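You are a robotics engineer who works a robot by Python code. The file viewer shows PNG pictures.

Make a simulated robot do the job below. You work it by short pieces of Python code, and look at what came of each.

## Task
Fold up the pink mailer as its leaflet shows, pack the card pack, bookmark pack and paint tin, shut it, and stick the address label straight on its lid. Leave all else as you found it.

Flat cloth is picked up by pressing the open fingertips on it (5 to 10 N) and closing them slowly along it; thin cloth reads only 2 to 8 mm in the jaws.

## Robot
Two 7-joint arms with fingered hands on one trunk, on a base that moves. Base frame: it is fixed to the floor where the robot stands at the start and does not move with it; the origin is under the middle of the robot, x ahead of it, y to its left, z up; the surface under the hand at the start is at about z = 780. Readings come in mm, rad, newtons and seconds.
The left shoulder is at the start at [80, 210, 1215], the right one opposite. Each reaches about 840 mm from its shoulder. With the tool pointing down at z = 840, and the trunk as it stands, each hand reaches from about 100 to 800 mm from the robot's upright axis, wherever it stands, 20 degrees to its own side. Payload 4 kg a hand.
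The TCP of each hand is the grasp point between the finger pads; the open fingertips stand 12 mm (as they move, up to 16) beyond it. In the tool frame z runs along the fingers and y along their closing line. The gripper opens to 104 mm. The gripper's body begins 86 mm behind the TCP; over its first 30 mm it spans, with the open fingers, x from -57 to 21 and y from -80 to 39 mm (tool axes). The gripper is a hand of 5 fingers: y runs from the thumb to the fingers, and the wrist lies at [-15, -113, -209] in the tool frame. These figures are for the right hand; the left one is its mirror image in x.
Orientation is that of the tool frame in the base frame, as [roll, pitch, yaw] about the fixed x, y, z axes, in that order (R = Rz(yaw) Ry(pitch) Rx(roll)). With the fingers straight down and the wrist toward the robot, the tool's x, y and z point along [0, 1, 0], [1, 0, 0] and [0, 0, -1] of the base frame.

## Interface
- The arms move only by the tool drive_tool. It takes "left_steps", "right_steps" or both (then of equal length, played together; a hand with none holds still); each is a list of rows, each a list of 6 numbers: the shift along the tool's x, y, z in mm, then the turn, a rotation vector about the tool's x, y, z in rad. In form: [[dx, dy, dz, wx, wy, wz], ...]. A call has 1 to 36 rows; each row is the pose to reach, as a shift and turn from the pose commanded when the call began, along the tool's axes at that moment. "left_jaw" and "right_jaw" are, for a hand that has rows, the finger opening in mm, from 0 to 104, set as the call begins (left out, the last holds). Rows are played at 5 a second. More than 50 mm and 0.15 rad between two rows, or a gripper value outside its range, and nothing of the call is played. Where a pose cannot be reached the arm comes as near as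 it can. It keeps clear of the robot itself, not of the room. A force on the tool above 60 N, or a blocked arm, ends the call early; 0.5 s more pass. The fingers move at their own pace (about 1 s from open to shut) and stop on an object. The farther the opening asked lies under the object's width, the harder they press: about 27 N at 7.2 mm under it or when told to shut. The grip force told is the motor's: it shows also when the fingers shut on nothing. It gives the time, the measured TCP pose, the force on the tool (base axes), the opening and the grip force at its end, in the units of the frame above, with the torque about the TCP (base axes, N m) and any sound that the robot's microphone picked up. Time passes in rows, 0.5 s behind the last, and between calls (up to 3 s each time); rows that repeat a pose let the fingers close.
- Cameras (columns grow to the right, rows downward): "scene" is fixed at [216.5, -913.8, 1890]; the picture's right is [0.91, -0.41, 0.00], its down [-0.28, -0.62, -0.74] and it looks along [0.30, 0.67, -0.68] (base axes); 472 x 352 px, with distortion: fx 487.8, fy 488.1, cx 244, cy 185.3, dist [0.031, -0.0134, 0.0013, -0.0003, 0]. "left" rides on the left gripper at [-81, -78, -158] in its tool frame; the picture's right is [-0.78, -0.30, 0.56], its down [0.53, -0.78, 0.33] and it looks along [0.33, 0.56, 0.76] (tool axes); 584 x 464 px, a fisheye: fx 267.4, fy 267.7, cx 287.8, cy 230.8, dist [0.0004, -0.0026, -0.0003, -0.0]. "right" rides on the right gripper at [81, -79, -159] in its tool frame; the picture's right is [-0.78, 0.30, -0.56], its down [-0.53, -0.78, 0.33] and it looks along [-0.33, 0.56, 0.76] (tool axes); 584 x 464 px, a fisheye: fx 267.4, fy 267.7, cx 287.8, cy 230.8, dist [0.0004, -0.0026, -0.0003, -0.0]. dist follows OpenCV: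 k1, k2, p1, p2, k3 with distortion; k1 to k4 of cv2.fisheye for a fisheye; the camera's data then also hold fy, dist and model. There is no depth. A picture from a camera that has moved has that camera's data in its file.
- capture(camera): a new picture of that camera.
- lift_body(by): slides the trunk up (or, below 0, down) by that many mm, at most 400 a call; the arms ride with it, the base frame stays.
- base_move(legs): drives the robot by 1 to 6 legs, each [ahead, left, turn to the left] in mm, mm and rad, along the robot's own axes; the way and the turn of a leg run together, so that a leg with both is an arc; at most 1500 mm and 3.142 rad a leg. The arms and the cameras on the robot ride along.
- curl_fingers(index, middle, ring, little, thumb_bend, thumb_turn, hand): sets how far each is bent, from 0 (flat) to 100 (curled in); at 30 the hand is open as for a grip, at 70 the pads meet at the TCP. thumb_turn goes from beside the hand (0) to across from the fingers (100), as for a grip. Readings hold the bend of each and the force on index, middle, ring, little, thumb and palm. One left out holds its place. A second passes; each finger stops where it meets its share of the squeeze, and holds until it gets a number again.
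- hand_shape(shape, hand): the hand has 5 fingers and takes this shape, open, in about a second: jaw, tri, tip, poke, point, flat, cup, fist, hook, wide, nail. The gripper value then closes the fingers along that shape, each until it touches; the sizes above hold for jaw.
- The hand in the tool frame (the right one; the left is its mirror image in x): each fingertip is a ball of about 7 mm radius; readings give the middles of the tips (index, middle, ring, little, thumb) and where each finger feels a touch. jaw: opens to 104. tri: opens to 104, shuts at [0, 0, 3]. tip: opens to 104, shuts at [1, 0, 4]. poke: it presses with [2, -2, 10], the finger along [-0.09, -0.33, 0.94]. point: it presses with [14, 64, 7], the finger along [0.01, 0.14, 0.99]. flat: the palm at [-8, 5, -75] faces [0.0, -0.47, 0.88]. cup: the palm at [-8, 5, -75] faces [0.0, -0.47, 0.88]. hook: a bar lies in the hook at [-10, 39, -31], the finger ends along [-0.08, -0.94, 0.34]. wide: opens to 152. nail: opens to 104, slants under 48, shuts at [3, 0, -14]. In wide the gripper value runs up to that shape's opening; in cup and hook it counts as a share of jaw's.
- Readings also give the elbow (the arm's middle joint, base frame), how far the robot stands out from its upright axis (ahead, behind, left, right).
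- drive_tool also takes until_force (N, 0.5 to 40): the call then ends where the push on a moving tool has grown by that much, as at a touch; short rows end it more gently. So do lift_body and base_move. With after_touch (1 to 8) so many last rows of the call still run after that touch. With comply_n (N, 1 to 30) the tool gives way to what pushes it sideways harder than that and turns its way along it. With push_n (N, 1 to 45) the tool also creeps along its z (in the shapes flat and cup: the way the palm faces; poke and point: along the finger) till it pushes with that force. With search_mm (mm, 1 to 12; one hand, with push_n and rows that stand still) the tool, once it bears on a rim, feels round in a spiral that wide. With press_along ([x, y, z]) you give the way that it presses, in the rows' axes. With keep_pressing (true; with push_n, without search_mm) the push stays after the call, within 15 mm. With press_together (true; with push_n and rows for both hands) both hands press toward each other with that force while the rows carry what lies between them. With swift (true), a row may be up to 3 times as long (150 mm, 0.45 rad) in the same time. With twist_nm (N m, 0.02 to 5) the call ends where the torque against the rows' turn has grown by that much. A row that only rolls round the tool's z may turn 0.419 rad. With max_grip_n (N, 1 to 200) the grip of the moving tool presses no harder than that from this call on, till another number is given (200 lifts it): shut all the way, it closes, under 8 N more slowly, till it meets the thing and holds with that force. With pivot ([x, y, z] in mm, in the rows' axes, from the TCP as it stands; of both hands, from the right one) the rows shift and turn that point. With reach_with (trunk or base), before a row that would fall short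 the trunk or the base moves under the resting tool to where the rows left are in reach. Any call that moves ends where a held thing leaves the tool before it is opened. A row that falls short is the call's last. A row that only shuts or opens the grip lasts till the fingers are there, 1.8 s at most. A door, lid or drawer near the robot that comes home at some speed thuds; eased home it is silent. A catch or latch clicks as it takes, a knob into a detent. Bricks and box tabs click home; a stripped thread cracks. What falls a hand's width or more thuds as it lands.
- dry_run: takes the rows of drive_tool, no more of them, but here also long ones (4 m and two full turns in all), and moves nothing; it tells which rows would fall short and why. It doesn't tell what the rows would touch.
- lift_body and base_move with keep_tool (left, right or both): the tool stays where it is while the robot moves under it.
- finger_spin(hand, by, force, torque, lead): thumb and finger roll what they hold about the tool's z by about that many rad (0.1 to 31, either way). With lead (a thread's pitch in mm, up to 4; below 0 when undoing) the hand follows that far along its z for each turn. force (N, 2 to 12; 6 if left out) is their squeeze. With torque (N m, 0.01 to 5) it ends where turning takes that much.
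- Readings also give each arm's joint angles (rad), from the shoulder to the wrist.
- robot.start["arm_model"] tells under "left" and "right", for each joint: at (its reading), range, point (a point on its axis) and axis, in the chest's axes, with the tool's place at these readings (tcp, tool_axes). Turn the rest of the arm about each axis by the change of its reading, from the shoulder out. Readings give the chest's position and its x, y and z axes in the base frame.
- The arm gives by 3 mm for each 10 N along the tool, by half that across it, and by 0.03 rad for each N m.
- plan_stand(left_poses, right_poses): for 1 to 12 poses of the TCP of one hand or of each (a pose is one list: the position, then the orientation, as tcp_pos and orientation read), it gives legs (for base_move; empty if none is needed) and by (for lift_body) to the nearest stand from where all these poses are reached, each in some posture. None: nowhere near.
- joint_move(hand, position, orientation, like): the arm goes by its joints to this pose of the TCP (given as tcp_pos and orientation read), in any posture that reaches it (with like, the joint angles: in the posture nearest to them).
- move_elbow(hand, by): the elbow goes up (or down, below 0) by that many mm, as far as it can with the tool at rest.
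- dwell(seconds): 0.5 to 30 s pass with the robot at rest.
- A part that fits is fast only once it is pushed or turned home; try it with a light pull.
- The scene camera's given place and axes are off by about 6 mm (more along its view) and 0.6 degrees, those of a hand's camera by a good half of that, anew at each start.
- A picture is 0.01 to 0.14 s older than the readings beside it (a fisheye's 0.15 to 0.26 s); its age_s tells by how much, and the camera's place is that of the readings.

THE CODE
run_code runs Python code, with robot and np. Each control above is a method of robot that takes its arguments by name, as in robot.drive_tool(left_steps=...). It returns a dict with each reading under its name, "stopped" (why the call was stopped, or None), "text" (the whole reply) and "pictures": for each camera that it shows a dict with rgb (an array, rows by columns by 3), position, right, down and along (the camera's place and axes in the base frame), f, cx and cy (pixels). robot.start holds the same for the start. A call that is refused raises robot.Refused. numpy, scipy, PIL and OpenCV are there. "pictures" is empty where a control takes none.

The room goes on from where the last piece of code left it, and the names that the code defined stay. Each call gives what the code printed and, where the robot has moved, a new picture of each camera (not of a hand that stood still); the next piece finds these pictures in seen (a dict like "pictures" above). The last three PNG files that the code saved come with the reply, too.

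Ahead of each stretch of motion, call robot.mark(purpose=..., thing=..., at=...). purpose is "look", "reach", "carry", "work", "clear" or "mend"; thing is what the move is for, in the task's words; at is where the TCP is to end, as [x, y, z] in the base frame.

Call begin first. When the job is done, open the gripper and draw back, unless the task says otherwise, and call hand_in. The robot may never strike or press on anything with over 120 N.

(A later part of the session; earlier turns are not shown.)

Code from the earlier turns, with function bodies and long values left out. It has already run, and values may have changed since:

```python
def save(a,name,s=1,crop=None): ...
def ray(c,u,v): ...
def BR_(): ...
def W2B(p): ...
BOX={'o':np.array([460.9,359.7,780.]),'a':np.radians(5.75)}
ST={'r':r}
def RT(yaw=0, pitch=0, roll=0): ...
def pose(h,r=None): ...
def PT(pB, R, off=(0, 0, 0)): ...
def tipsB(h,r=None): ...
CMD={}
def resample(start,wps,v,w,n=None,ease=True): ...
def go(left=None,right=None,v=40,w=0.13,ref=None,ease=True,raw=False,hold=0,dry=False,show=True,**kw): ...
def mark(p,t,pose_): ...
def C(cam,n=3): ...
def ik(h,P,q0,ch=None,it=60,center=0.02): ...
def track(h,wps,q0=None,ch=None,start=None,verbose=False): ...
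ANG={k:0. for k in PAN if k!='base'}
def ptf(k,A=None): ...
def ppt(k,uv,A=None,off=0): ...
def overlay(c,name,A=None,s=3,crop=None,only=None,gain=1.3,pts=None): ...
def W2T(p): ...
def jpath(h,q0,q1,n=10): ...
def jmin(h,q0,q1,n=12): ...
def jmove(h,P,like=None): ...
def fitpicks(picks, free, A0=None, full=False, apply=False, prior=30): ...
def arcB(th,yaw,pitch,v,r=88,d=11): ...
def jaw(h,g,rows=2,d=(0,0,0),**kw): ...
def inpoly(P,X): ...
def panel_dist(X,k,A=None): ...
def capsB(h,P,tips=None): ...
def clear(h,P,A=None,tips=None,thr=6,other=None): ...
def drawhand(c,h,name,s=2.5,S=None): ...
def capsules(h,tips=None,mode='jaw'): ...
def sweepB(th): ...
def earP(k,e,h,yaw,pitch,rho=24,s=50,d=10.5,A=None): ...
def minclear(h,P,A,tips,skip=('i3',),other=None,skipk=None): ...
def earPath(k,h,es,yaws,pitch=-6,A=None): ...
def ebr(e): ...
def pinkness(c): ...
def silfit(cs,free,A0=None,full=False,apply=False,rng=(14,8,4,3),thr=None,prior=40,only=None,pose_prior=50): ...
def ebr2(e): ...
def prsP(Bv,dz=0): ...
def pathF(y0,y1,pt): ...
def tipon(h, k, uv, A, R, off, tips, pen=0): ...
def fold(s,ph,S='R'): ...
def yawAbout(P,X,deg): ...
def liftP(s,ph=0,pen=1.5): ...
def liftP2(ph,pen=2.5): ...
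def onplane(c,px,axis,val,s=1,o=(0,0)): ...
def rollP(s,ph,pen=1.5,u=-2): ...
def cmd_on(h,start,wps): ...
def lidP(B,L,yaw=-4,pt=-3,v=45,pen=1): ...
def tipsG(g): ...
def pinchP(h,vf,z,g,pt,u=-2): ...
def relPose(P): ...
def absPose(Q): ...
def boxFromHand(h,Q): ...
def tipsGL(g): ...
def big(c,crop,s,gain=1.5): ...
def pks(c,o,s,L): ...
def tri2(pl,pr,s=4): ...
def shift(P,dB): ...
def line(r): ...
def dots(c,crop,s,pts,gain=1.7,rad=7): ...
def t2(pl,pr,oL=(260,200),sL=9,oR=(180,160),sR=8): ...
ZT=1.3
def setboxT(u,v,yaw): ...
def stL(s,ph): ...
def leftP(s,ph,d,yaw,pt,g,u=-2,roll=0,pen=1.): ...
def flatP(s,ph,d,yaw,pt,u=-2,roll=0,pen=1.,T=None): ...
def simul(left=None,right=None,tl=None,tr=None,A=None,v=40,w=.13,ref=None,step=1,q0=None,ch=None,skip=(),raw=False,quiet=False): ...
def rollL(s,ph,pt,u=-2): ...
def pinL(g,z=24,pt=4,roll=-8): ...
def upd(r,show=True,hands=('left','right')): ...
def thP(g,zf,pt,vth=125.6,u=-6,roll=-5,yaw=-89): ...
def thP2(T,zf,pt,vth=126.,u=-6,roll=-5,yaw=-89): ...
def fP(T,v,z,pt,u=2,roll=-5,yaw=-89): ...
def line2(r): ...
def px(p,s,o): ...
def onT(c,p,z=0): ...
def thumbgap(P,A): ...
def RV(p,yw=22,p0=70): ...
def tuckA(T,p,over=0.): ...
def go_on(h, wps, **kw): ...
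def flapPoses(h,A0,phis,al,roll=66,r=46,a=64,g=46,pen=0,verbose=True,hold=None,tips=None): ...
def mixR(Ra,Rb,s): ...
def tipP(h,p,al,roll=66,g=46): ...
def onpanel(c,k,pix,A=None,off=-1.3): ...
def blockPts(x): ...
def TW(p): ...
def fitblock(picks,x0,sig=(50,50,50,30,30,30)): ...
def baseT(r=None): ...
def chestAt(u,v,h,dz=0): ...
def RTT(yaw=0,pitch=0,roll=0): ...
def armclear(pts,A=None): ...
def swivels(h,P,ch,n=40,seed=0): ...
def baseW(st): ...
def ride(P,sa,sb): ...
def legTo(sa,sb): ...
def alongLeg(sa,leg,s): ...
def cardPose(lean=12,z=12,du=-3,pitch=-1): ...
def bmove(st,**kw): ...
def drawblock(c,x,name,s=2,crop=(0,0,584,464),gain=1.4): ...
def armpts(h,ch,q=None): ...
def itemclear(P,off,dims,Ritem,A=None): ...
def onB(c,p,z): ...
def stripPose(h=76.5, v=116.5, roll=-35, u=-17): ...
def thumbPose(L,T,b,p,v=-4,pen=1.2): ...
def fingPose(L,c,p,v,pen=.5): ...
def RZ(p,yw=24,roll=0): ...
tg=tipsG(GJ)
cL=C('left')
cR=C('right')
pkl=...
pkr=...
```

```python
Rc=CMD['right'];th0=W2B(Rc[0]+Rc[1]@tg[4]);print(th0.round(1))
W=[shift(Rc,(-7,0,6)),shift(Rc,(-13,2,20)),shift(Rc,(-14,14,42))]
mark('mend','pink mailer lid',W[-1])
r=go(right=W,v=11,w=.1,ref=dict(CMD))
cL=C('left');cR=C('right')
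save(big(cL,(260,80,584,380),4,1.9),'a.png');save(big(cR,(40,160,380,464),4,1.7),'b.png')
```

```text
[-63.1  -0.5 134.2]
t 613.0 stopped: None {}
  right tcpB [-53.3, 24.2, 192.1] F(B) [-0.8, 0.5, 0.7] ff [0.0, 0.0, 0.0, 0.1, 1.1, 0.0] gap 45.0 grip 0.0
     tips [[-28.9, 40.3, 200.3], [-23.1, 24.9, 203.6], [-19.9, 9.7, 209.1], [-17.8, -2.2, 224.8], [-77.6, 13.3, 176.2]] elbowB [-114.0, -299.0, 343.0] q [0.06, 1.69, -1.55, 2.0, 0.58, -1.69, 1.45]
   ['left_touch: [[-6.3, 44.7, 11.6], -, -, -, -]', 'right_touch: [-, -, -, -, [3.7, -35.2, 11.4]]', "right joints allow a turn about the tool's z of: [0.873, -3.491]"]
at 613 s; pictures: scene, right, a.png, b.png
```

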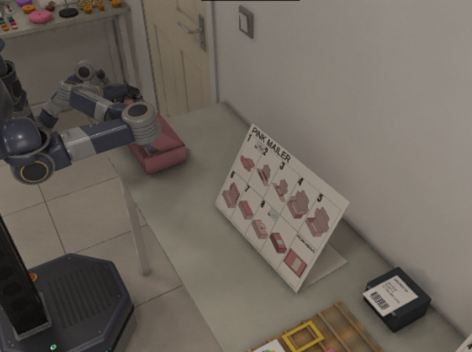

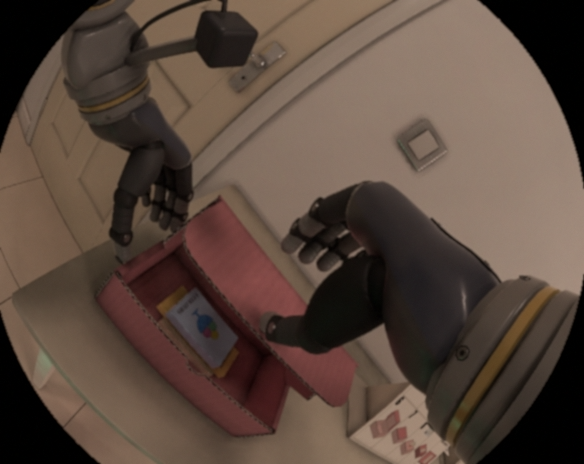

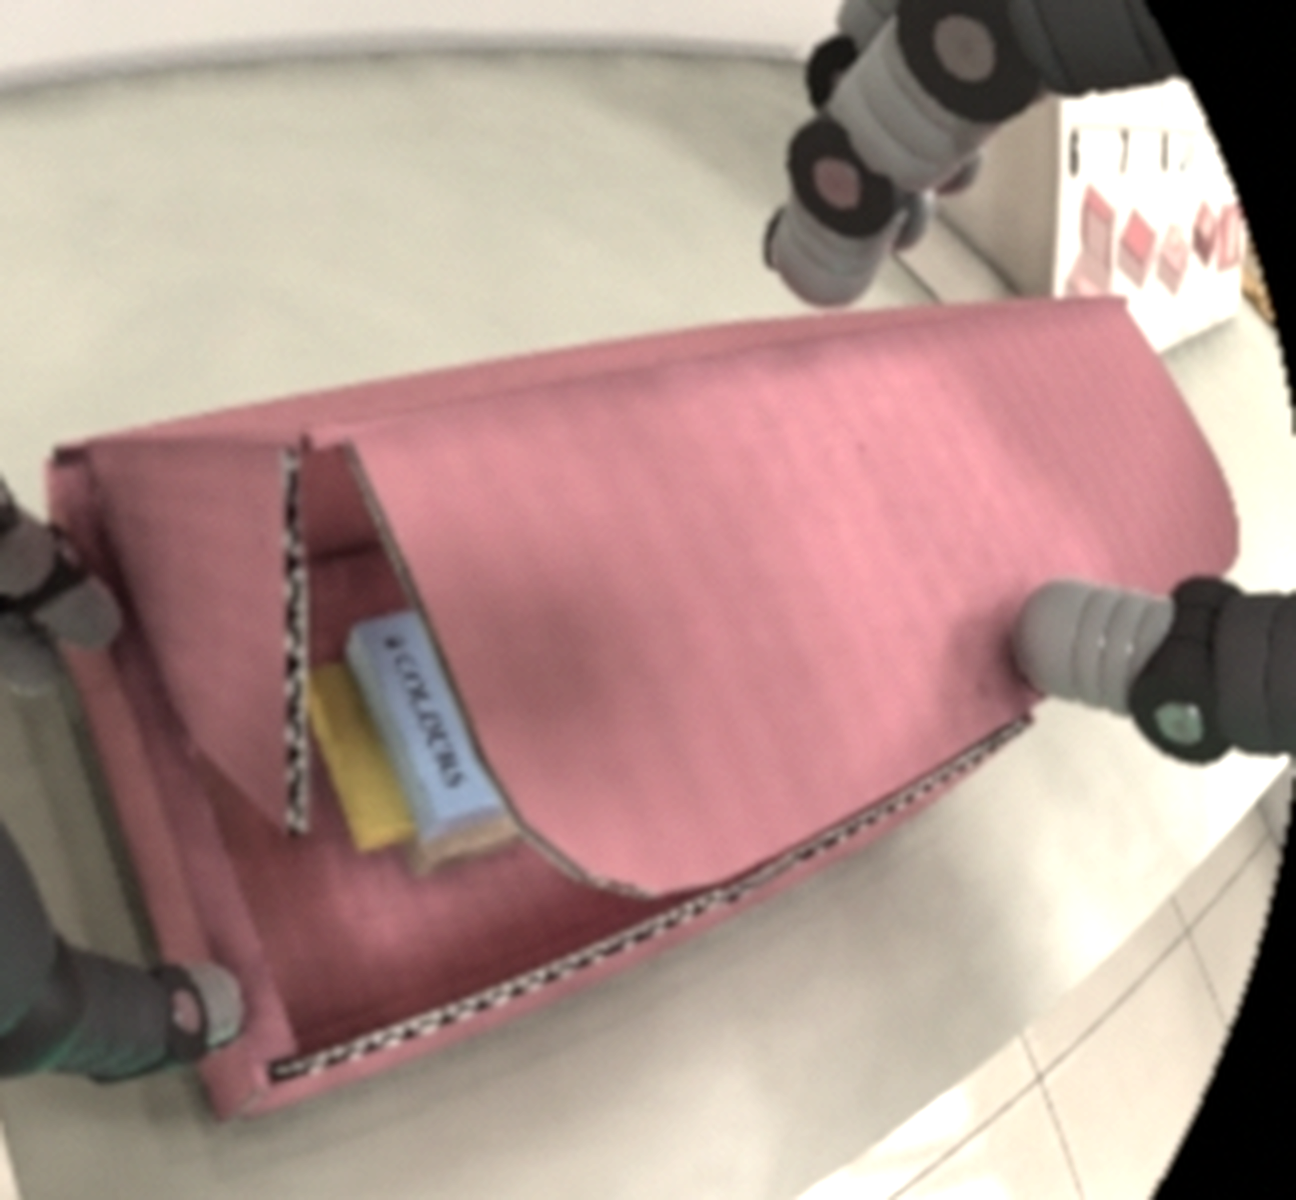

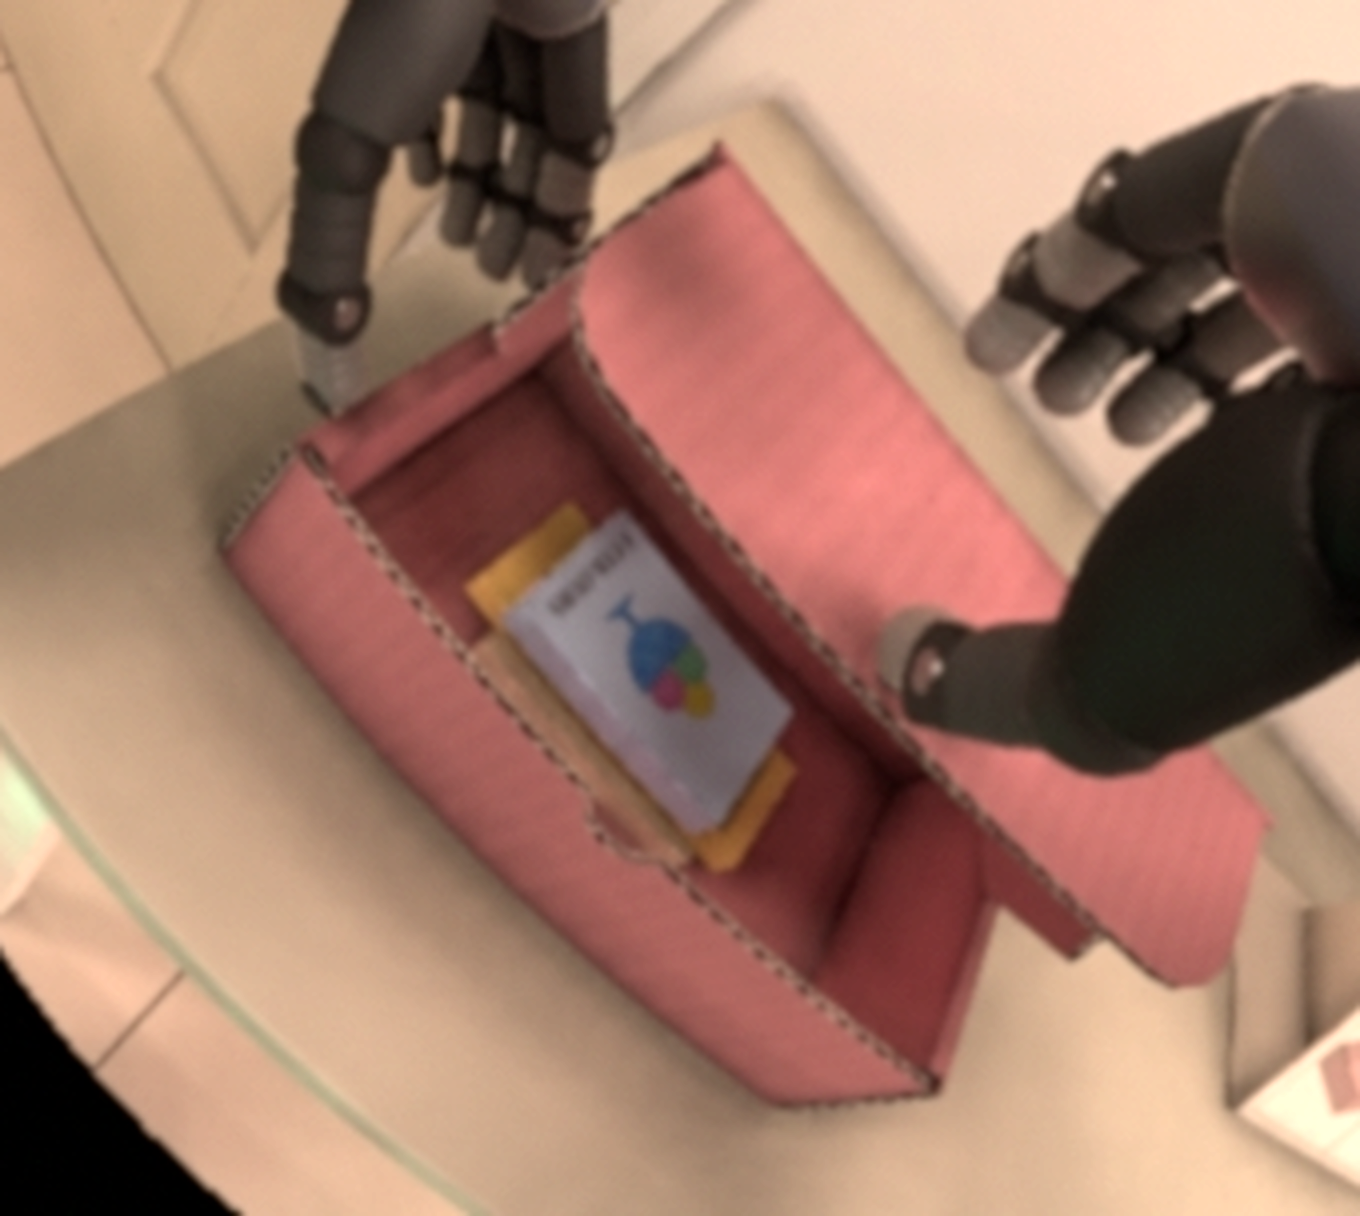

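```python
pkl=pks(cL,(260,80),4,[('L',(287.7,104.5),(305,437)),('L',(287.7,-104.5),(1125,297)),('fL',(258,164),(297,830)),('B',(142.7,112.5),(58,457)),('F',(-141.4,112.5),(272,1073)),('F',(-141.4,-112.5),(1032,718)),('base',(-75,117),(222,1120))])
pkr=pks(cR,(40,160),4,[('L',(287.7,104.5),(720,143)),('L',(287.7,-104.5),(1272,822)),('F',(-141.4,112.5),(308,455)),('F',(-141.4,-112.5),(936,1085)),('base',(-75,-115),(775,1105)),('base',(-75,116),(222,545)),('fR',(258,-164),(1075,957)),('fL',(258,164),(497,338))])
A1,R_b,t_b=fitpicks(pkl+pkr,['L','B','fL','fR'],{'L':45,'T':55},prior=15,apply=True)
for T_ in (50,54,58,62):
    A={'T':T_};R_,t_=ptf('T',A);th=(tipsB('right')[4]-t_)@R_
    print(T_,'L',[onpanel(cL,'T',px(p,4,(260,80)),A,off=0).tolist() for p in [(660,895),(800,850)]],'R',[onpanel(cR,'T',px(p,4,(40,160)),A,off=0).tolist() for p in [(700,512),(850,680),(1050,885)]],'thumb',(th-[287.7,0,ZT]).round(1))
print(tipsB('left').round(1))
```

```text
pose [ 0.6 -0.2  0.3] {'L': np.float64(49.3), 'B': np.float64(85.1), 'fL': np.float64(88.8), 'fR': np.float64(83.1)} res [[4.7, -0.1], [0.3, 0.3], [0.9, -1.8], [0.8, -4.6], [3.8, -0.2], [-1.1, 0.4], [1.0, 0.8], [-0.7, -0.7], [-0.8, -1.3], [-0.3, -1.9], [-1.8, -2.0], [-0.0, -1.2], [-1.0, -0.3], [-0.4, 0.6], [-1.6, -2.6]]
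50 L [[348.5, 91.3], [350.7, 72.1]] R [[356.7, 53.7], [356.5, 16.9], [356.9, -38.6]] thumb [56.4 13.8 -7.6]
54 L [[348.4, 88.6], [350.8, 68.4]] R [[352.6, 52.9], [352.3, 14.7], [352.7, -42.8]] thumb [ 55.7  13.8 -11.5]
58 L [[348.6, 85.9], [351.1, 64.6]] R [[349.2, 52.2], [349.0, 12.8], [349.3, -46.6]] thumb [ 54.8  13.8 -15.4]
62 L [[349.2, 83.1], [351.8, 60.8]] R [[346.4, 51.6], [346.2, 11.1], [346.6, -49.9]] thumb [ 53.6  13.8 -19.2]
[[ 24.3 119.9  74.8]
 [ 23.6 134.2  64.2]
 [ 24.6 148.6  58.7]
 [ 25.4 169.5  59.4]
 [-57.5 124.   74.8]]
at 613 s; pictures: none, as the robot has not moved
```

```python
ANG['T']=53;ANG['fR']=89
t96L=tipsGL(96);RS=RT(-44,0,-42)
BS=PT((88,48,48),RS,t96L[0]);print(clear('left',BS,ANG,t96L,thr=10))
Lc=shift(pose('left'),(0,0,-3))
WL=[shift(Lc,(0,6,14)),PT((62,132,92),mixR(Lc[1],RS,.25),t96L[0]),PT((104,105,78),mixR(Lc[1],RS,.7),t96L[0]),PT((100,58,54),RS,t96L[0]),shift(BS,(4,1,0)),BS]
SL=resample(Lc,WL[:-1],20,.1)+[BS]
q,out=simul(left=SL,tl=t96L,A=ANG,raw=True,ref={'left':Lc})
```

```text
{'B:i1': 8, 'B:i2': 0, 'B:i3': 0, 'B:m3': 9, 'L:i1': 7, 'L:i2': 3, 'L:i3': 7, 'eBL:t3': 6, 'sL:t3': 2}
 0 | l [-16, 130, 81] (4, 'rL:i3') ik 0 mg 0.51 elb [-348, 294, 47]
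 1 | l [-8, 138, 89] (12, 'rL:i3') ik 0 mg 0.52 elb [-338, 315, 62]
 2 | l [4, 146, 92] (16, 'fL:i3') ik 0 mg 0.55 elb [-325, 334, 80]
 3 | l [17, 148, 91] (14, 'fL:i3') ik 0 mg 0.58 elb [-311, 347, 97]
 4 | l [30, 145, 87] (10, 'rL:i3') ik 0 mg 0.59 elb [-294, 354, 112]
 5 | l [43, 143, 83] (8, 'B:i3') ik 0 mg 0.59 elb [-275, 356, 128]
 6 | l [57, 140, 79] (14, 'L:i3') ik 0 mg 0.57 elb [-253, 353, 143]
 7 | l [62, 128, 71] (13, 'B:i3') ik 0 mg 0.55 elb [-237, 344, 151]
 8 | l [64, 113, 61] (12, 'B:i3') ik 0 mg 0.53 elb [-221, 333, 157]
 9 | l [63, 99, 51] (9, 'B:i3') ik 0 mg 0.51 elb [-210, 322, 159]
10 | l [57, 93, 47] (3, 'sL:t3') ik 0 mg 0.52 elb [-215, 323, 154]
11 | l [53, 92, 47] (0, 'B:i3') ik 0 mg 0.53 elb [-218, 325, 152]
at 613 s; pictures: none, as the robot has not moved
```

```python
mark('reach','pink mailer back wall',BS)
r=go(left=SL,raw=True,ref={'left':Lc},left_jaw=96)
print(r['right_finger forces'])
cL=C('left');cR=C('right')
overlay(cL,'a.png',s=2);overlay(cR,'b.png',s=2)
```

```text
t 615.9 stopped: None {}
  left tcpB [51.6, 91.7, 44.4] F(B) [1.0, -0.3, -0.3] ff [0.2, 0.1, 0.1, 0.0, 0.0, 0.1] gap 94.8 grip 0.0
     tips [[87.5, 47.5, 43.9], [94.3, 57.0, 33.2], [104.8, 67.7, 24.9], [120.5, 86.3, 27.2], [10.0, 129.9, 43.3]] elbowB [-217.0, 295.0, 125.0] q [0.54, 0.96, -0.71, 0.95, 1.5, -1.61, -0.38]
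   ['right_touch: [-, -, -, -, [3.8, -35.8, 12.1]]', "left joints allow a turn about the tool's z of: [0.698, -2.269]"]
[0.0, 0.0, 0.0, 0.0, 1.1, 0.0]
at 616 s; pictures: scene, left, a.png, b.png
```

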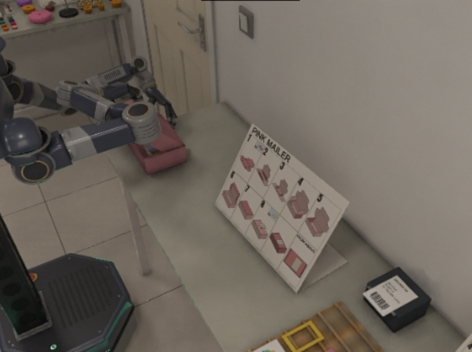

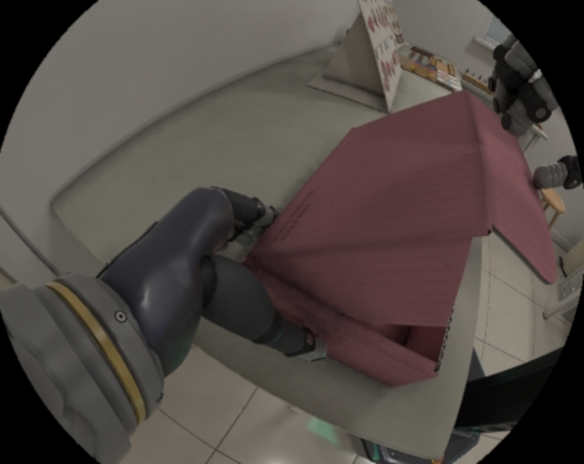

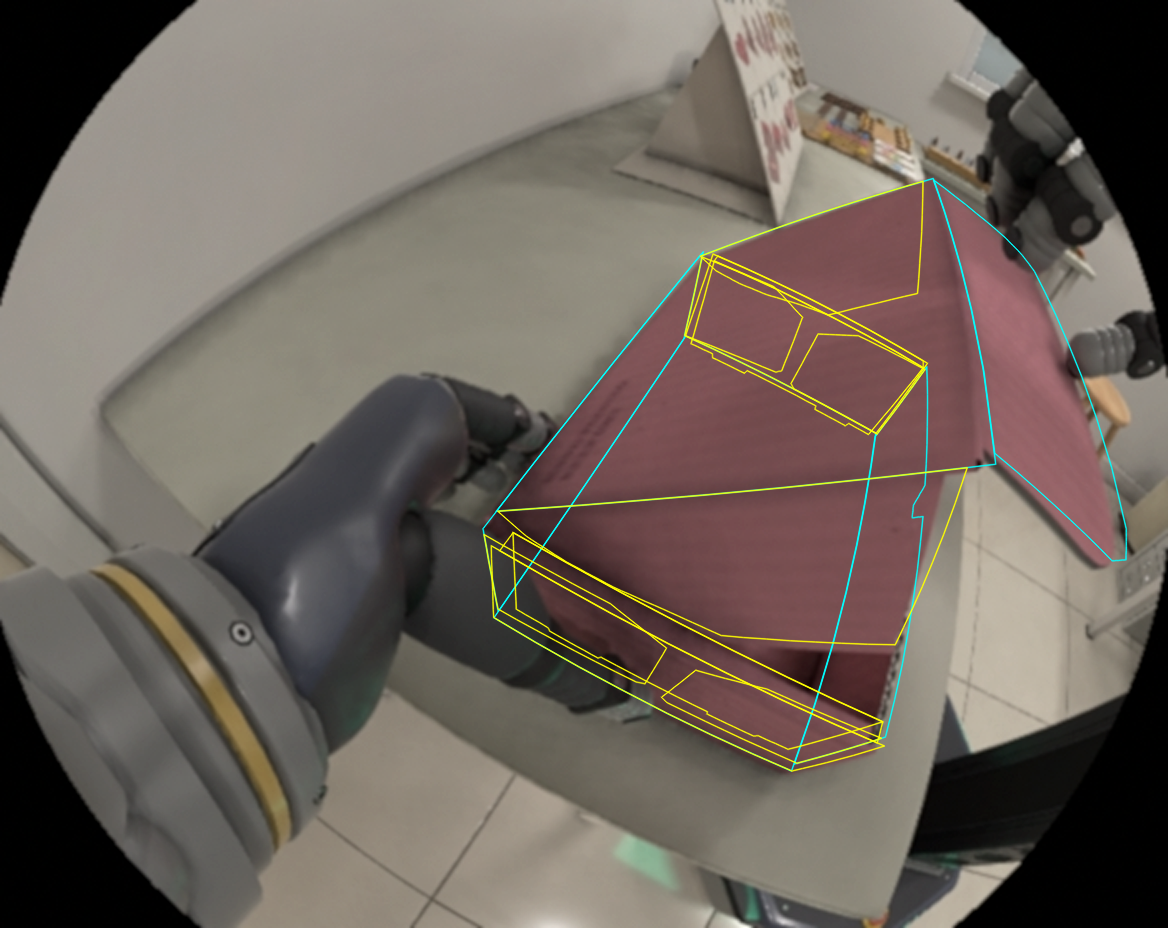

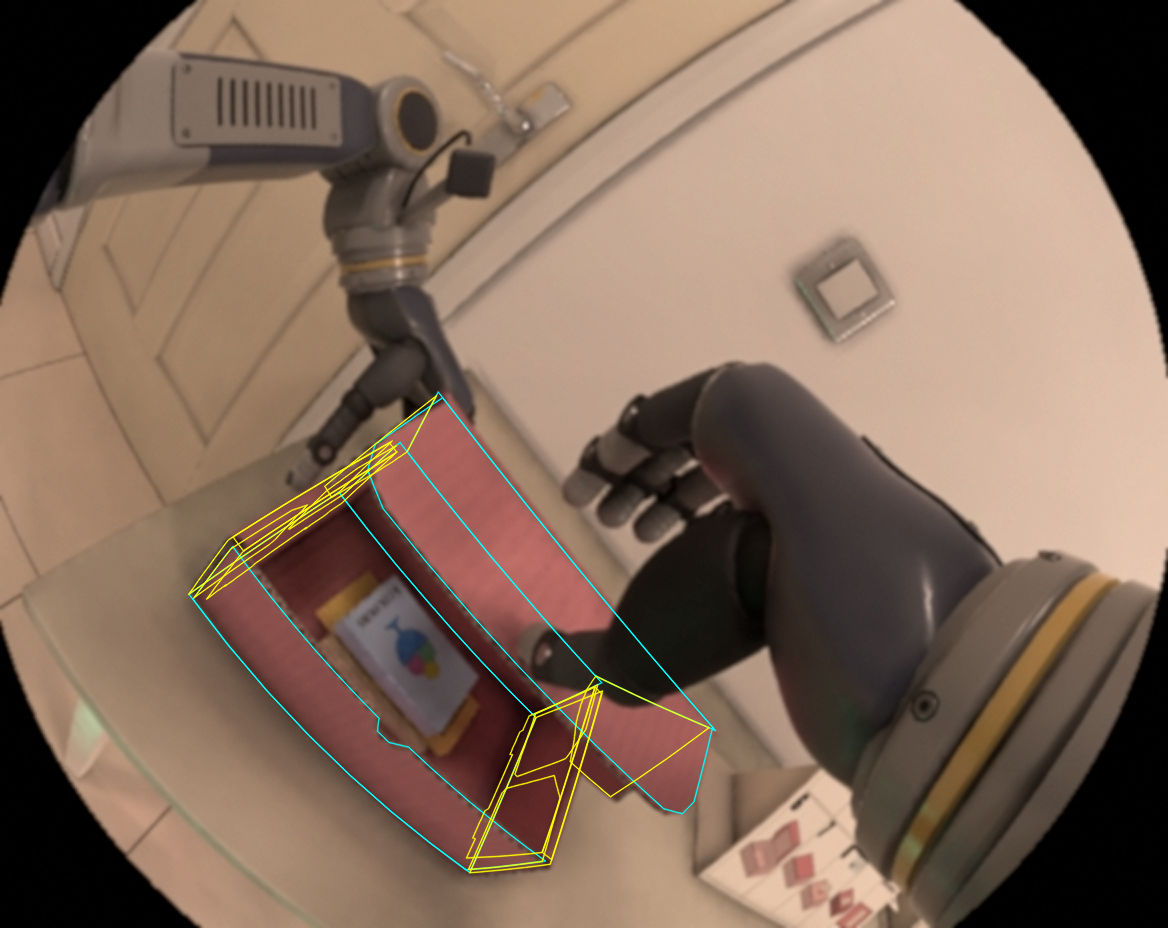

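```python
cL=C('left',6);cR=C('right',6)
save(big(cL,(230,70,584,400),3.6,1.9),'a.png');save(big(cR,(80,180,380,450),4,1.7),'b.png')
```

```text
at 616 s; pictures: a.png, b.png
```

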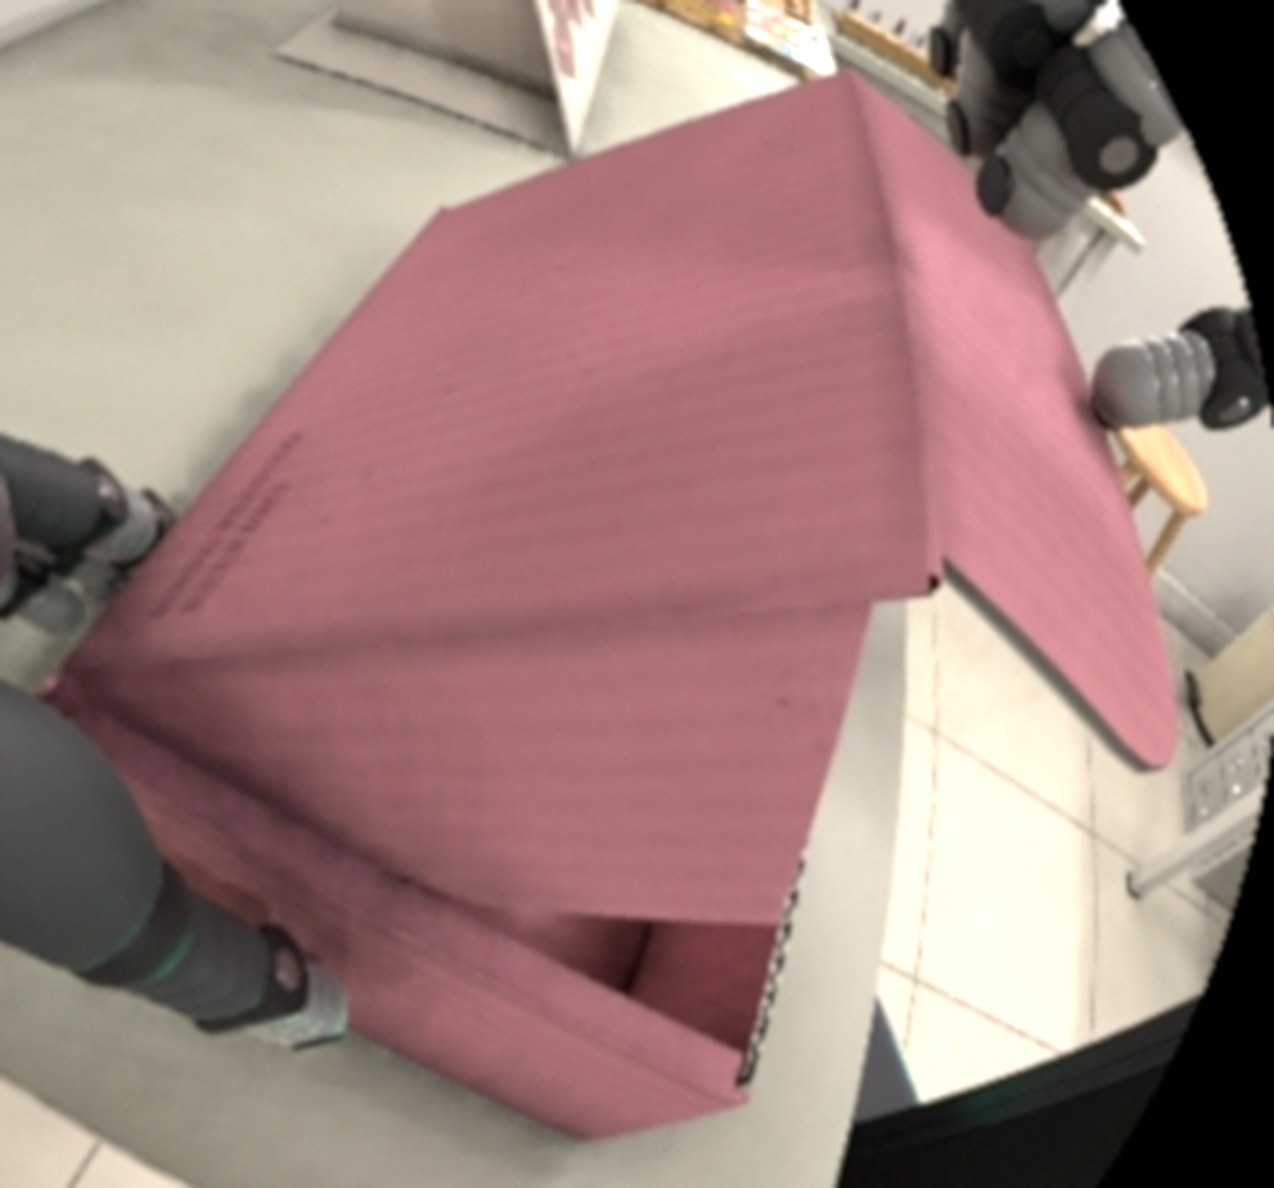

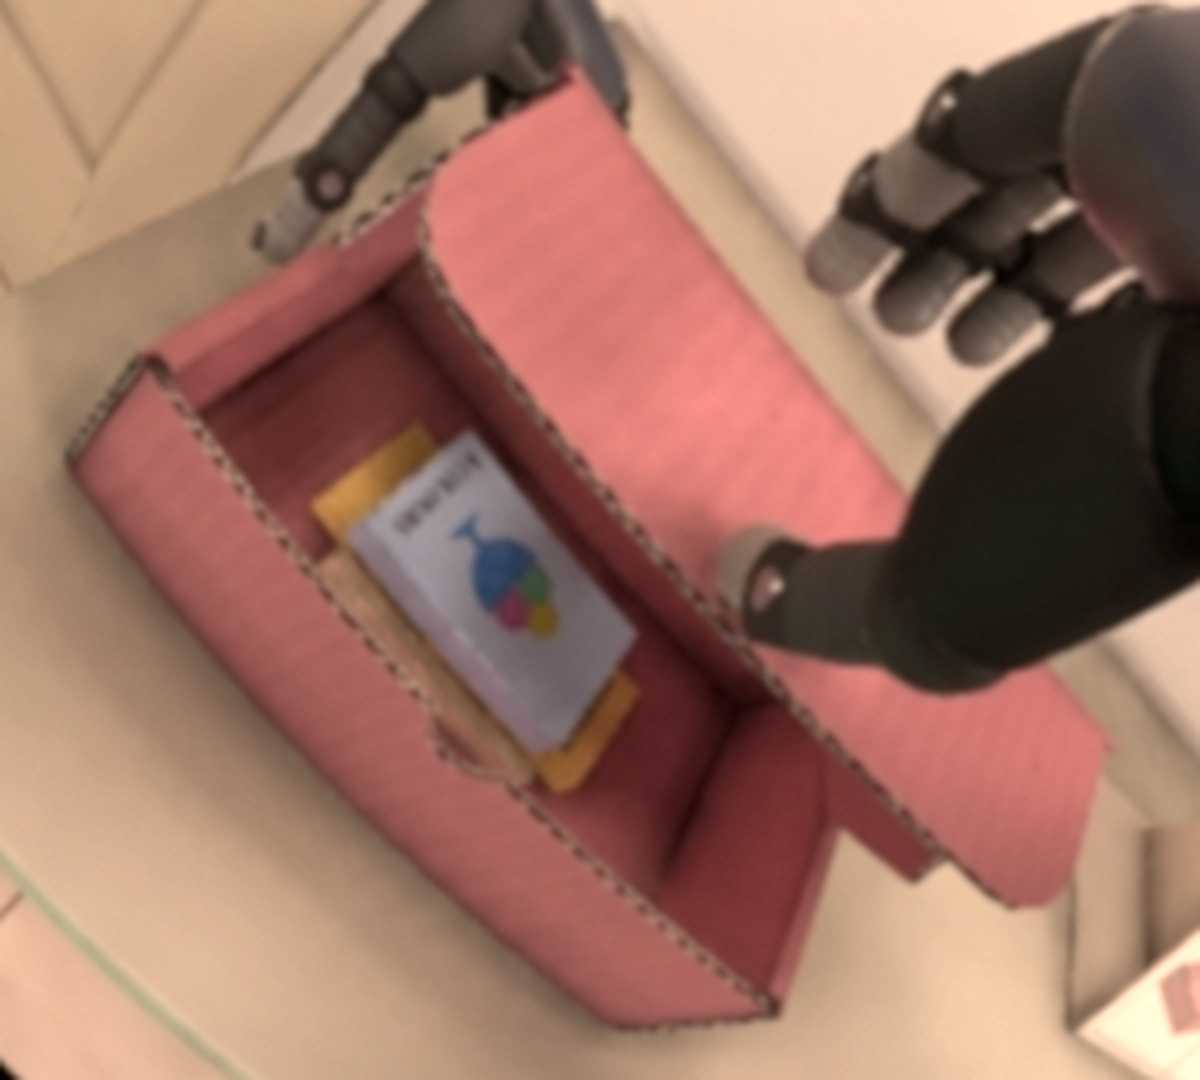

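```python
oL,sL_,oR,sR_=(230,70),3.6,(80,180),4
for n,a,b in [('lid left',(934,583),(572,68)),('lid right',(848,70),(1113,742)),('F left',(745,1082),(153,362)),('base',(588,1138),(68,458)),('fL',(782,925),(338,248))]: print(n,t2(a,b,oL,sL_,oR,sR_))
def onV(c,p,v):
    o=W2B(c['position']);d=ray(c,*p)@BR_();return (o+d*(v-o[1])/d[1]).round(1)
print('B left',onV(cL,px((52,688),sL_,oL),112.5),'B right',onV(cL,px((443,209),sL_,oL),-112.5),'hinge',onV(cL,px((72,662),sL_,oL),104.5))
print('tuck side',[onV(cL,px(p,sL_,oL),v).tolist() for p,v in [((947,562),100),((1050,668),99),((1150,768),96)]])
print('thumb',tipsB('right')[4].round(1),W2B(cL['position']).round(),ppt('T',(287.7,104),ANG).round(1),ppt('L',(142.7,104),ANG).round(1),ppt('T',(350,0),ANG).round(1))
```

```text
lid left (array([-18. , 103.3, 172. ]), [array([ 0.1, -4.8]), array([-2. , -0.2])])
lid right (array([ -20.7, -105.9,  172.3]), [array([ 0. , -0.4]), array([-0.4,  0.2])])
F left (array([-70.5, 114.4,  67.3]), [array([-0. , -1.2]), array([-0.8, -0.5])])
base (array([-71.2, 117.1,   3.3]), [array([ 0. , -1.1]), array([-0.8, -0.5])])
fL (array([-42.4, 107. , 111. ]), [array([-0. , -3.8]), array([-2.1, -0.9])])
B left [ 77.6 112.5  75.8] B right [  77.4 -112.5   67.2] hinge [ 78.6 104.5  72.9]
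tuck side [[-20.7, 100.0, 171.1], [-42.1, 99.0, 166.5], [-70.6, 96.0, 161.1]]
thumb [-77.7  13.6 174.4] [ 28. 182. 223.] [-21.3 104.  172.9] [ 80.2 104.   69.4] [-83.1   0.  164.9]
at 616 s; pictures: none, as the robot has not moved
```

```python
def thumbAt(La,Ta,b,off,H=(78,69.5),l=142.5):
    a,t=np.radians(La),np.radians(Ta);C_=np.array([H[0]-l*np.sin(a),H[1]+l*np.cos(a)]);d=np.array([-np.sin(t),np.cos(t)]);n=np.array([np.cos(t),np.sin(t)])
    return C_+b*d+off*n,C_+62.3*d
mark('work','pink mailer lid',PT((-45,25,115),RZ(28)))
r=upd(robot.curl_fingers(index=37,middle=37,ring=37,little=37,hand='right'),hands=('right',))
tr=np.array(ST['r']['right_fingertips']);Rc=CMD['right'];eR=(pose('right')[0]-Rc[0])@BR_();print(eR.round(1),tr.tolist())
th=tipsB('right')[4];KS=[(46,115,53,11),(49,130,50,10),(53,145,47,9),(57,158,44.5,8),(60,164,43.5,7.6)]
Rr_=RZ(28);W=[]
for k in KS:
    p,e=thumbAt(*k);P=PT(np.array([p[0],th[1]+2,p[1]]),Rr_,tr[4]);i=W2B(P[0]+P[1]@tr[0]);a=np.radians(k[0])
    print(k,p.round(1),'edge',e.round(1),'idx h',round((i[0]-78)*np.cos(a)+(i[2]-69.5)*np.sin(a)-8.3,1));W.append(shift(P,-eR))
if r['right_finger forces'][4]>0.5:
    r=go(right=W,v=10,w=.1,ref=dict(CMD))
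    print(r['left_contact_force'],r['left_finger forces'])
cL=C('left');cR=C('right')
save(big(cL,(230,70,584,400),3.6,1.9),'a.png');save(big(cR,(80,150,400,450),4,1.7),'b.png')
```

```text
t 617.0 stopped: None {}
  right tcpB [-52.8, 25.0, 191.4] F(B) [0.2, 0.4, 1.5] ff [0.0, 0.0, 0.0, 0.1, 1.1, 0.2] gap 67.0 grip 0.5
     tips [[-11.0, 48.0, 208.9], [-6.1, 32.3, 211.5], [-2.6, 18.6, 218.5], [-6.2, 4.3, 234.2], [-77.5, 13.5, 174.5]] elbowB [-115.0, -297.0, 340.0] q [0.06, 1.68, -1.55, 2.0, 0.58, -1.7, 1.46]
   ['right_touch: [-, -, -, -, [3.9, -36.3, 12.9]]']
[ 0.7  0.4 -0.1] [[5.3, 50.4, 3.5], [-11.3, 50.0, 3.9], [-26.5, 51.0, -0.4], [-41.7, 49.5, -15.6], [0.0, -31.8, 3.7]]
(46, 115, 53, 11) [-77.2 156.1] edge [-81.  142.2] idx h 15.6
(49, 130, 50, 10) [-74.3 138.5] edge [-77.3 122.9] idx h 12.0
(53, 145, 47, 9) [-70.1 121.9] edge [-71.5 104.2] idx h 10.6
(57, 158, 44.5, 8) [-65.6 108.8] edge [-64.8  89.3] idx h 10.4
(60, 164, 43.5, 7.6) [-64.7 101. ] edge [-62.6  80.9] idx h 9.6
t 619.3 stopped: None {}
  right tcpB [-42.3, 29.1, 118.7] F(B) [-2.8, -1.1, 3.1] ff [0.0, 0.0, 0.0, 0.1, 3.9, 0.0] gap 69.6 grip 2.0
     tips [[-1.6, 54.2, 135.9], [4.2, 38.8, 138.5], [8.4, 25.3, 145.6], [7.0, 9.9, 162.2], [-67.2, 14.6, 100.9]] elbowB [-113.0, -306.0, 304.0] q [0.09, 1.56, -1.74, 1.97, 0.39, -1.55, 1.52]
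   ['left_touch: [[-7.8, 51.2, 6.0], -, -, -, -]', 'right_touch: [-, -, -, -, [-3.0, -32.4, 8.8]]', "right joints allow a turn about the tool's z of: [1.571, -0.873]"]
[4.5, 0.5, 0.1] [4.3, 0.0, 0.0, 0.1, 0.0, 0.0]
at 619 s; pictures: scene, right, a.png, b.png
```

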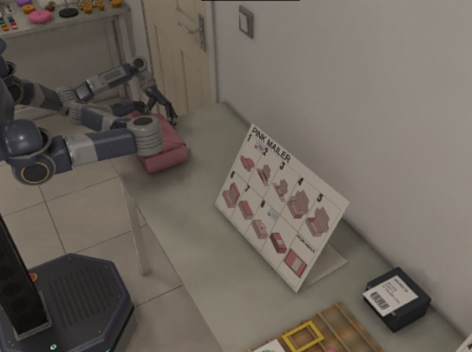

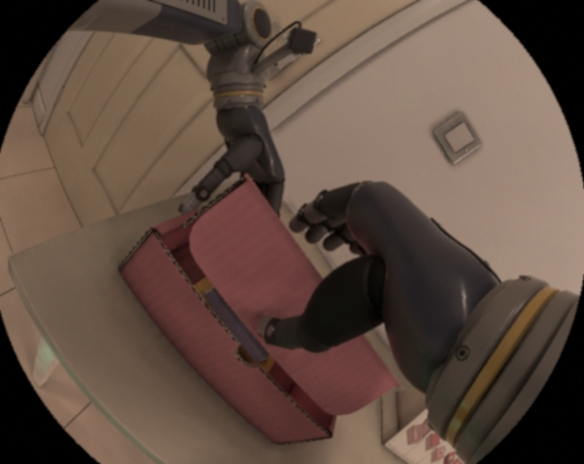

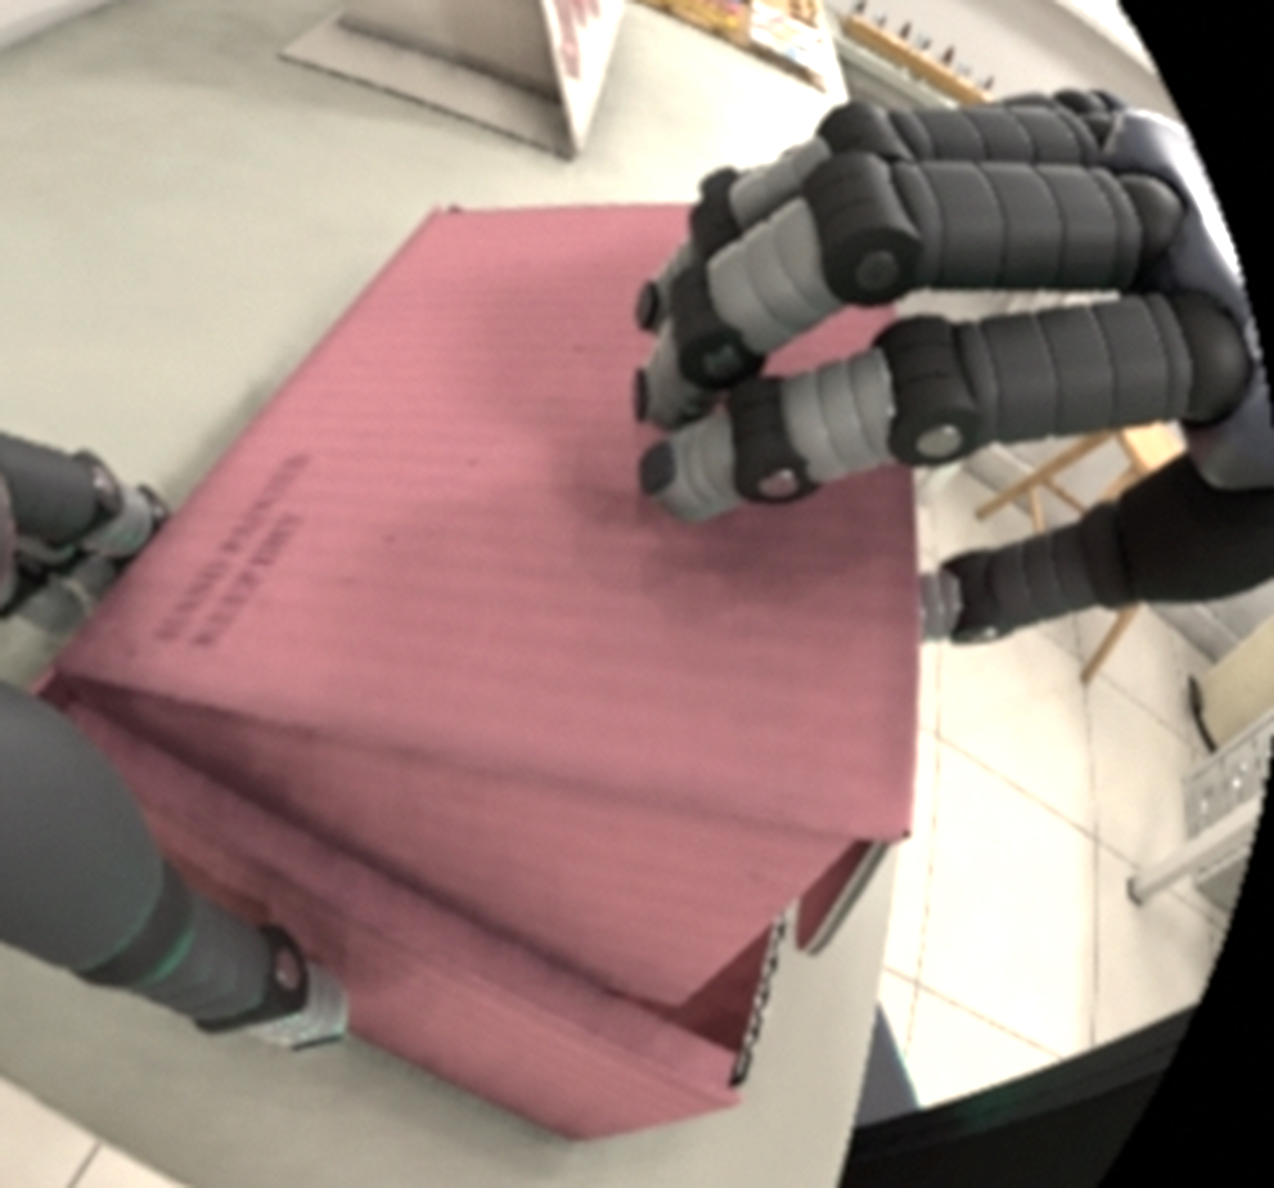

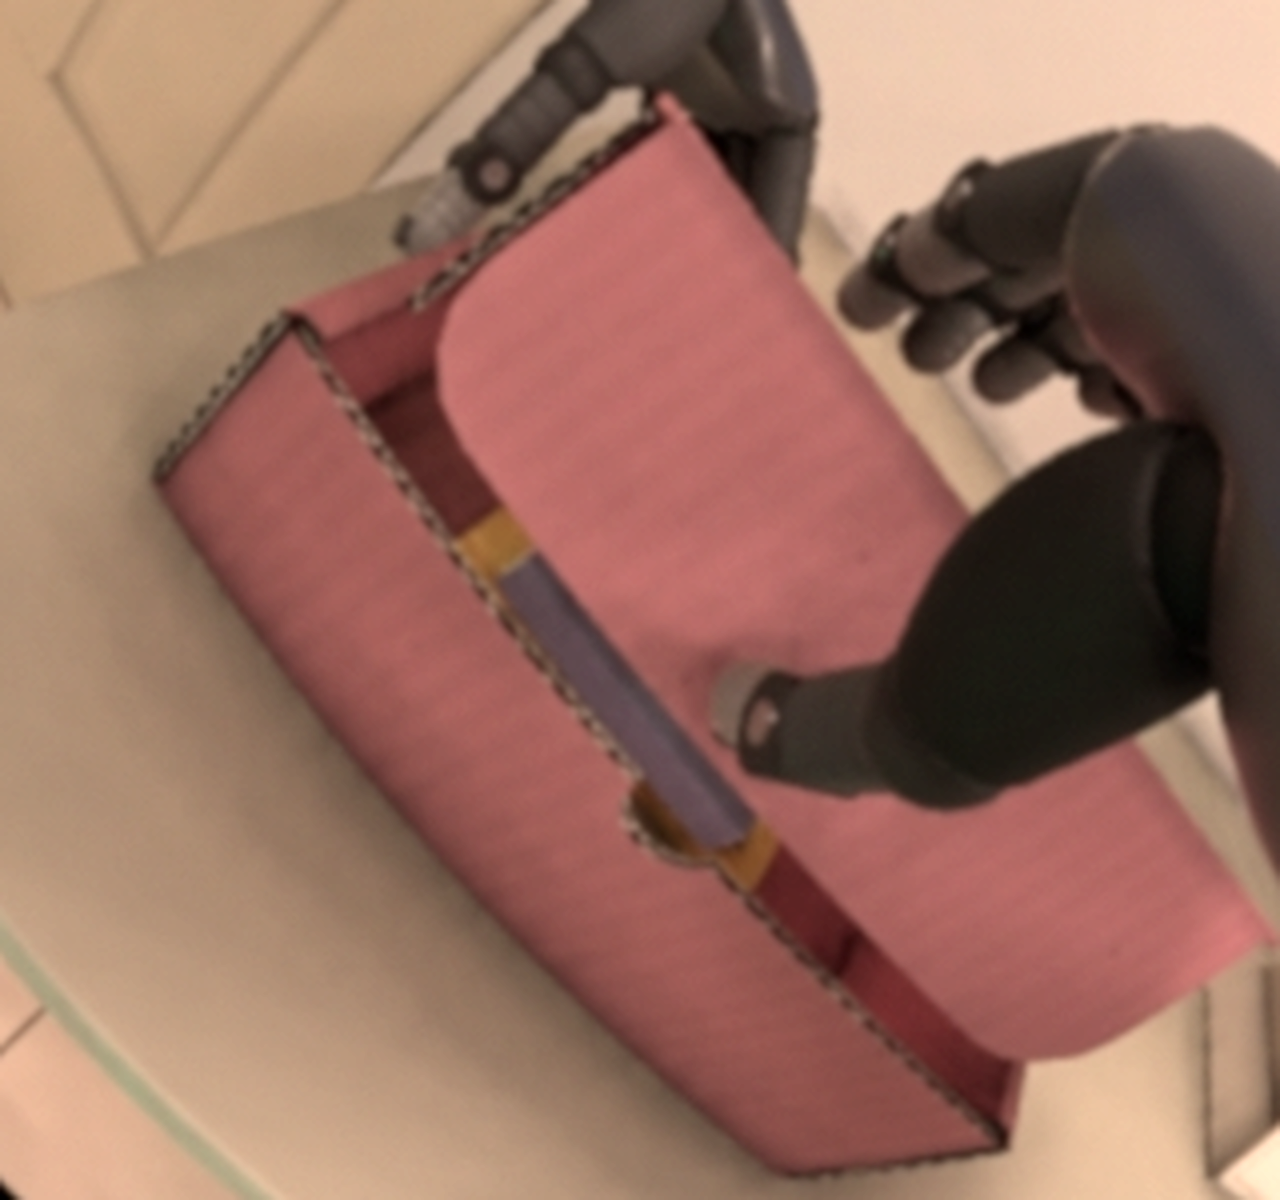

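```python
oL,sL_,oR,sR_=(230,70),3.6,(80,150),4
for n,a,b in [('lid left',(905,833),(660,92)),('F left',(738,1080),(295,322)),('base',(583,1140),(155,475)),('fL',(682,1005),(415,302))]: print(n,t2(a,b,oL,sL_,oR,sR_))
print('right cam: crease R',onV(cR,px((1281,945),sR_,oR),-105),'F right',onB(cR,px((1003,1140),sR_,oR),68.3),'F left',onB(cR,px((295,322),sR_,oR),68.3),'base R',onB(cR,px((785,1172),sR_,oR),0))
print('tuck side',[onV(cL,px(p,sL_,oL),v).tolist() for p,v in [((884,845),100),((812,950),94),((812,950),90),((812,950),97)]])
o=W2B(cR['position'])
for p in [(500,505),(640,680),(770,832),(960,1022)]:
    d=ray(cR,*px(p,sR_,oR))@BR_();print(p,[(z,round((o+d*(z-o[2])/d[2])[0],1)) for z in (78,82,86,90)],round((o+d*(84-o[2])/d[2])[1]))
print(tipsB('right')[4],o.round())
```

```text
lid left (array([-41.5, 104.6, 140.2]), [array([ 0.3, -2.7]), array([-1.8, -0.6])])
F left (array([-68.1, 113.5,  68.2]), [array([-0., -1.]), array([-0.8, -0.5])])
base (array([-69.5, 116. ,   2.9]), [array([ 0. , -1.7]), array([-1.4, -1. ])])
fL (array([-46.8, 106.5,  76. ]), [array([ 0.2, -3.5]), array([-2.6, -1.4])])
right cam: crease R [ -47.4 -105.   142. ] F right [ -71.10163559 -117.02615642   68.3       ] F left [-67.80962393 112.93066168  68.3       ] base R [ -70.25176123 -118.26152466    0.        ]
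tuck side [[-46.7, 100.0, 129.2], [-65.2, 94.0, 87.9], [-69.5, 90.0, 81.7], [-62.0, 97.0, 92.6]]
(500, 505) [(78, np.float64(-62.1)), (82, np.float64(-66.5)), (86, np.float64(-70.8)), (90, np.float64(-75.2))] 64
(640, 680) [(78, np.float64(-62.1)), (82, np.float64(-66.5)), (86, np.float64(-70.9)), (90, np.float64(-75.2))] 26
(770, 832) [(78, np.float64(-62.9)), (82, np.float64(-67.2)), (86, np.float64(-71.6)), (90, np.float64(-75.9))] -12
(960, 1022) [(78, np.float64(-62.0)), (82, np.float64(-66.3)), (86, np.float64(-70.7)), (90, np.float64(-75.1))] -74
[-67.18189623  14.61572909 100.85780358] [-205.   70.  208.]
at 619 s; pictures: none, as the robot has not moved
```

```python
Rc=CMD['right'];tr=np.array(ST['r']['right_fingertips']);thm=tipsB('right')[4];thc=W2B(Rc[0]+Rc[1]@tr[4]);d0=thc-thm;print(d0.round(1))
W=[]
for (u,z,dp) in [(-64.4,99,-11),(-63.8,88.8,-9.6),(-65.4,81,-7)]:
    W.append(PT(np.array([u,thm[1],z])+d0,RZ(28+dp),tr[4]));print(W2B(W[-1][0]+W[-1][1]@tr[0]).round(1))
print(track('right',W)[:2])
mark('work','pink mailer lid',W[-1])
r=go(right=W,v=5,w=.05,ref=dict(CMD))
print(r['left_contact_force'],r['left_finger forces'])
cL=C('left');cR=C('right')
save(big(cL,(230,70,584,400),3.6,1.9),'a.png');save(big(cR,(80,150,400,450),4,1.7),'b.png')
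```

```text
[ 0.9 -1.1 -0.8]
[  7.2  53.4 120.6]
[  7.3  53.4 112.1]
[  4.5  53.4 107.5]
(np.float64(0.0), np.float64(0.53))
t 621.6 stopped: None {}
  right tcpB [-37.2, 28.5, 95.0] F(B) [-1.9, -0.1, 1.4] ff [2.1, 0.0, 0.0, 0.1, 3.2, 0.0] gap 71.3 grip 2.6
     tips [[6.4, 54.0, 106.8], [11.3, 38.3, 109.1], [16.4, 24.8, 115.6], [17.0, 9.4, 132.2], [-66.8, 13.7, 80.1]] elbowB [-117.0, -320.0, 295.0] q [0.13, 1.51, -1.72, 1.92, 0.46, -1.45, 1.47]
   ['left_touch: [[-9.0, 49.9, 6.8], -, -, -, -]', 'right_touch: [[8.6, 46.7, 7.9], -, -, -, [-2.4, -30.9, 7.2]]', "right joints allow a turn about the tool's z of: [1.745, -1.047]"]
[1.3, 0.1, 0.0] [1.9, 0.1, 0.1, 0.0, 0.0, 0.1]
at 622 s; pictures: scene, right, a.png, b.png
```

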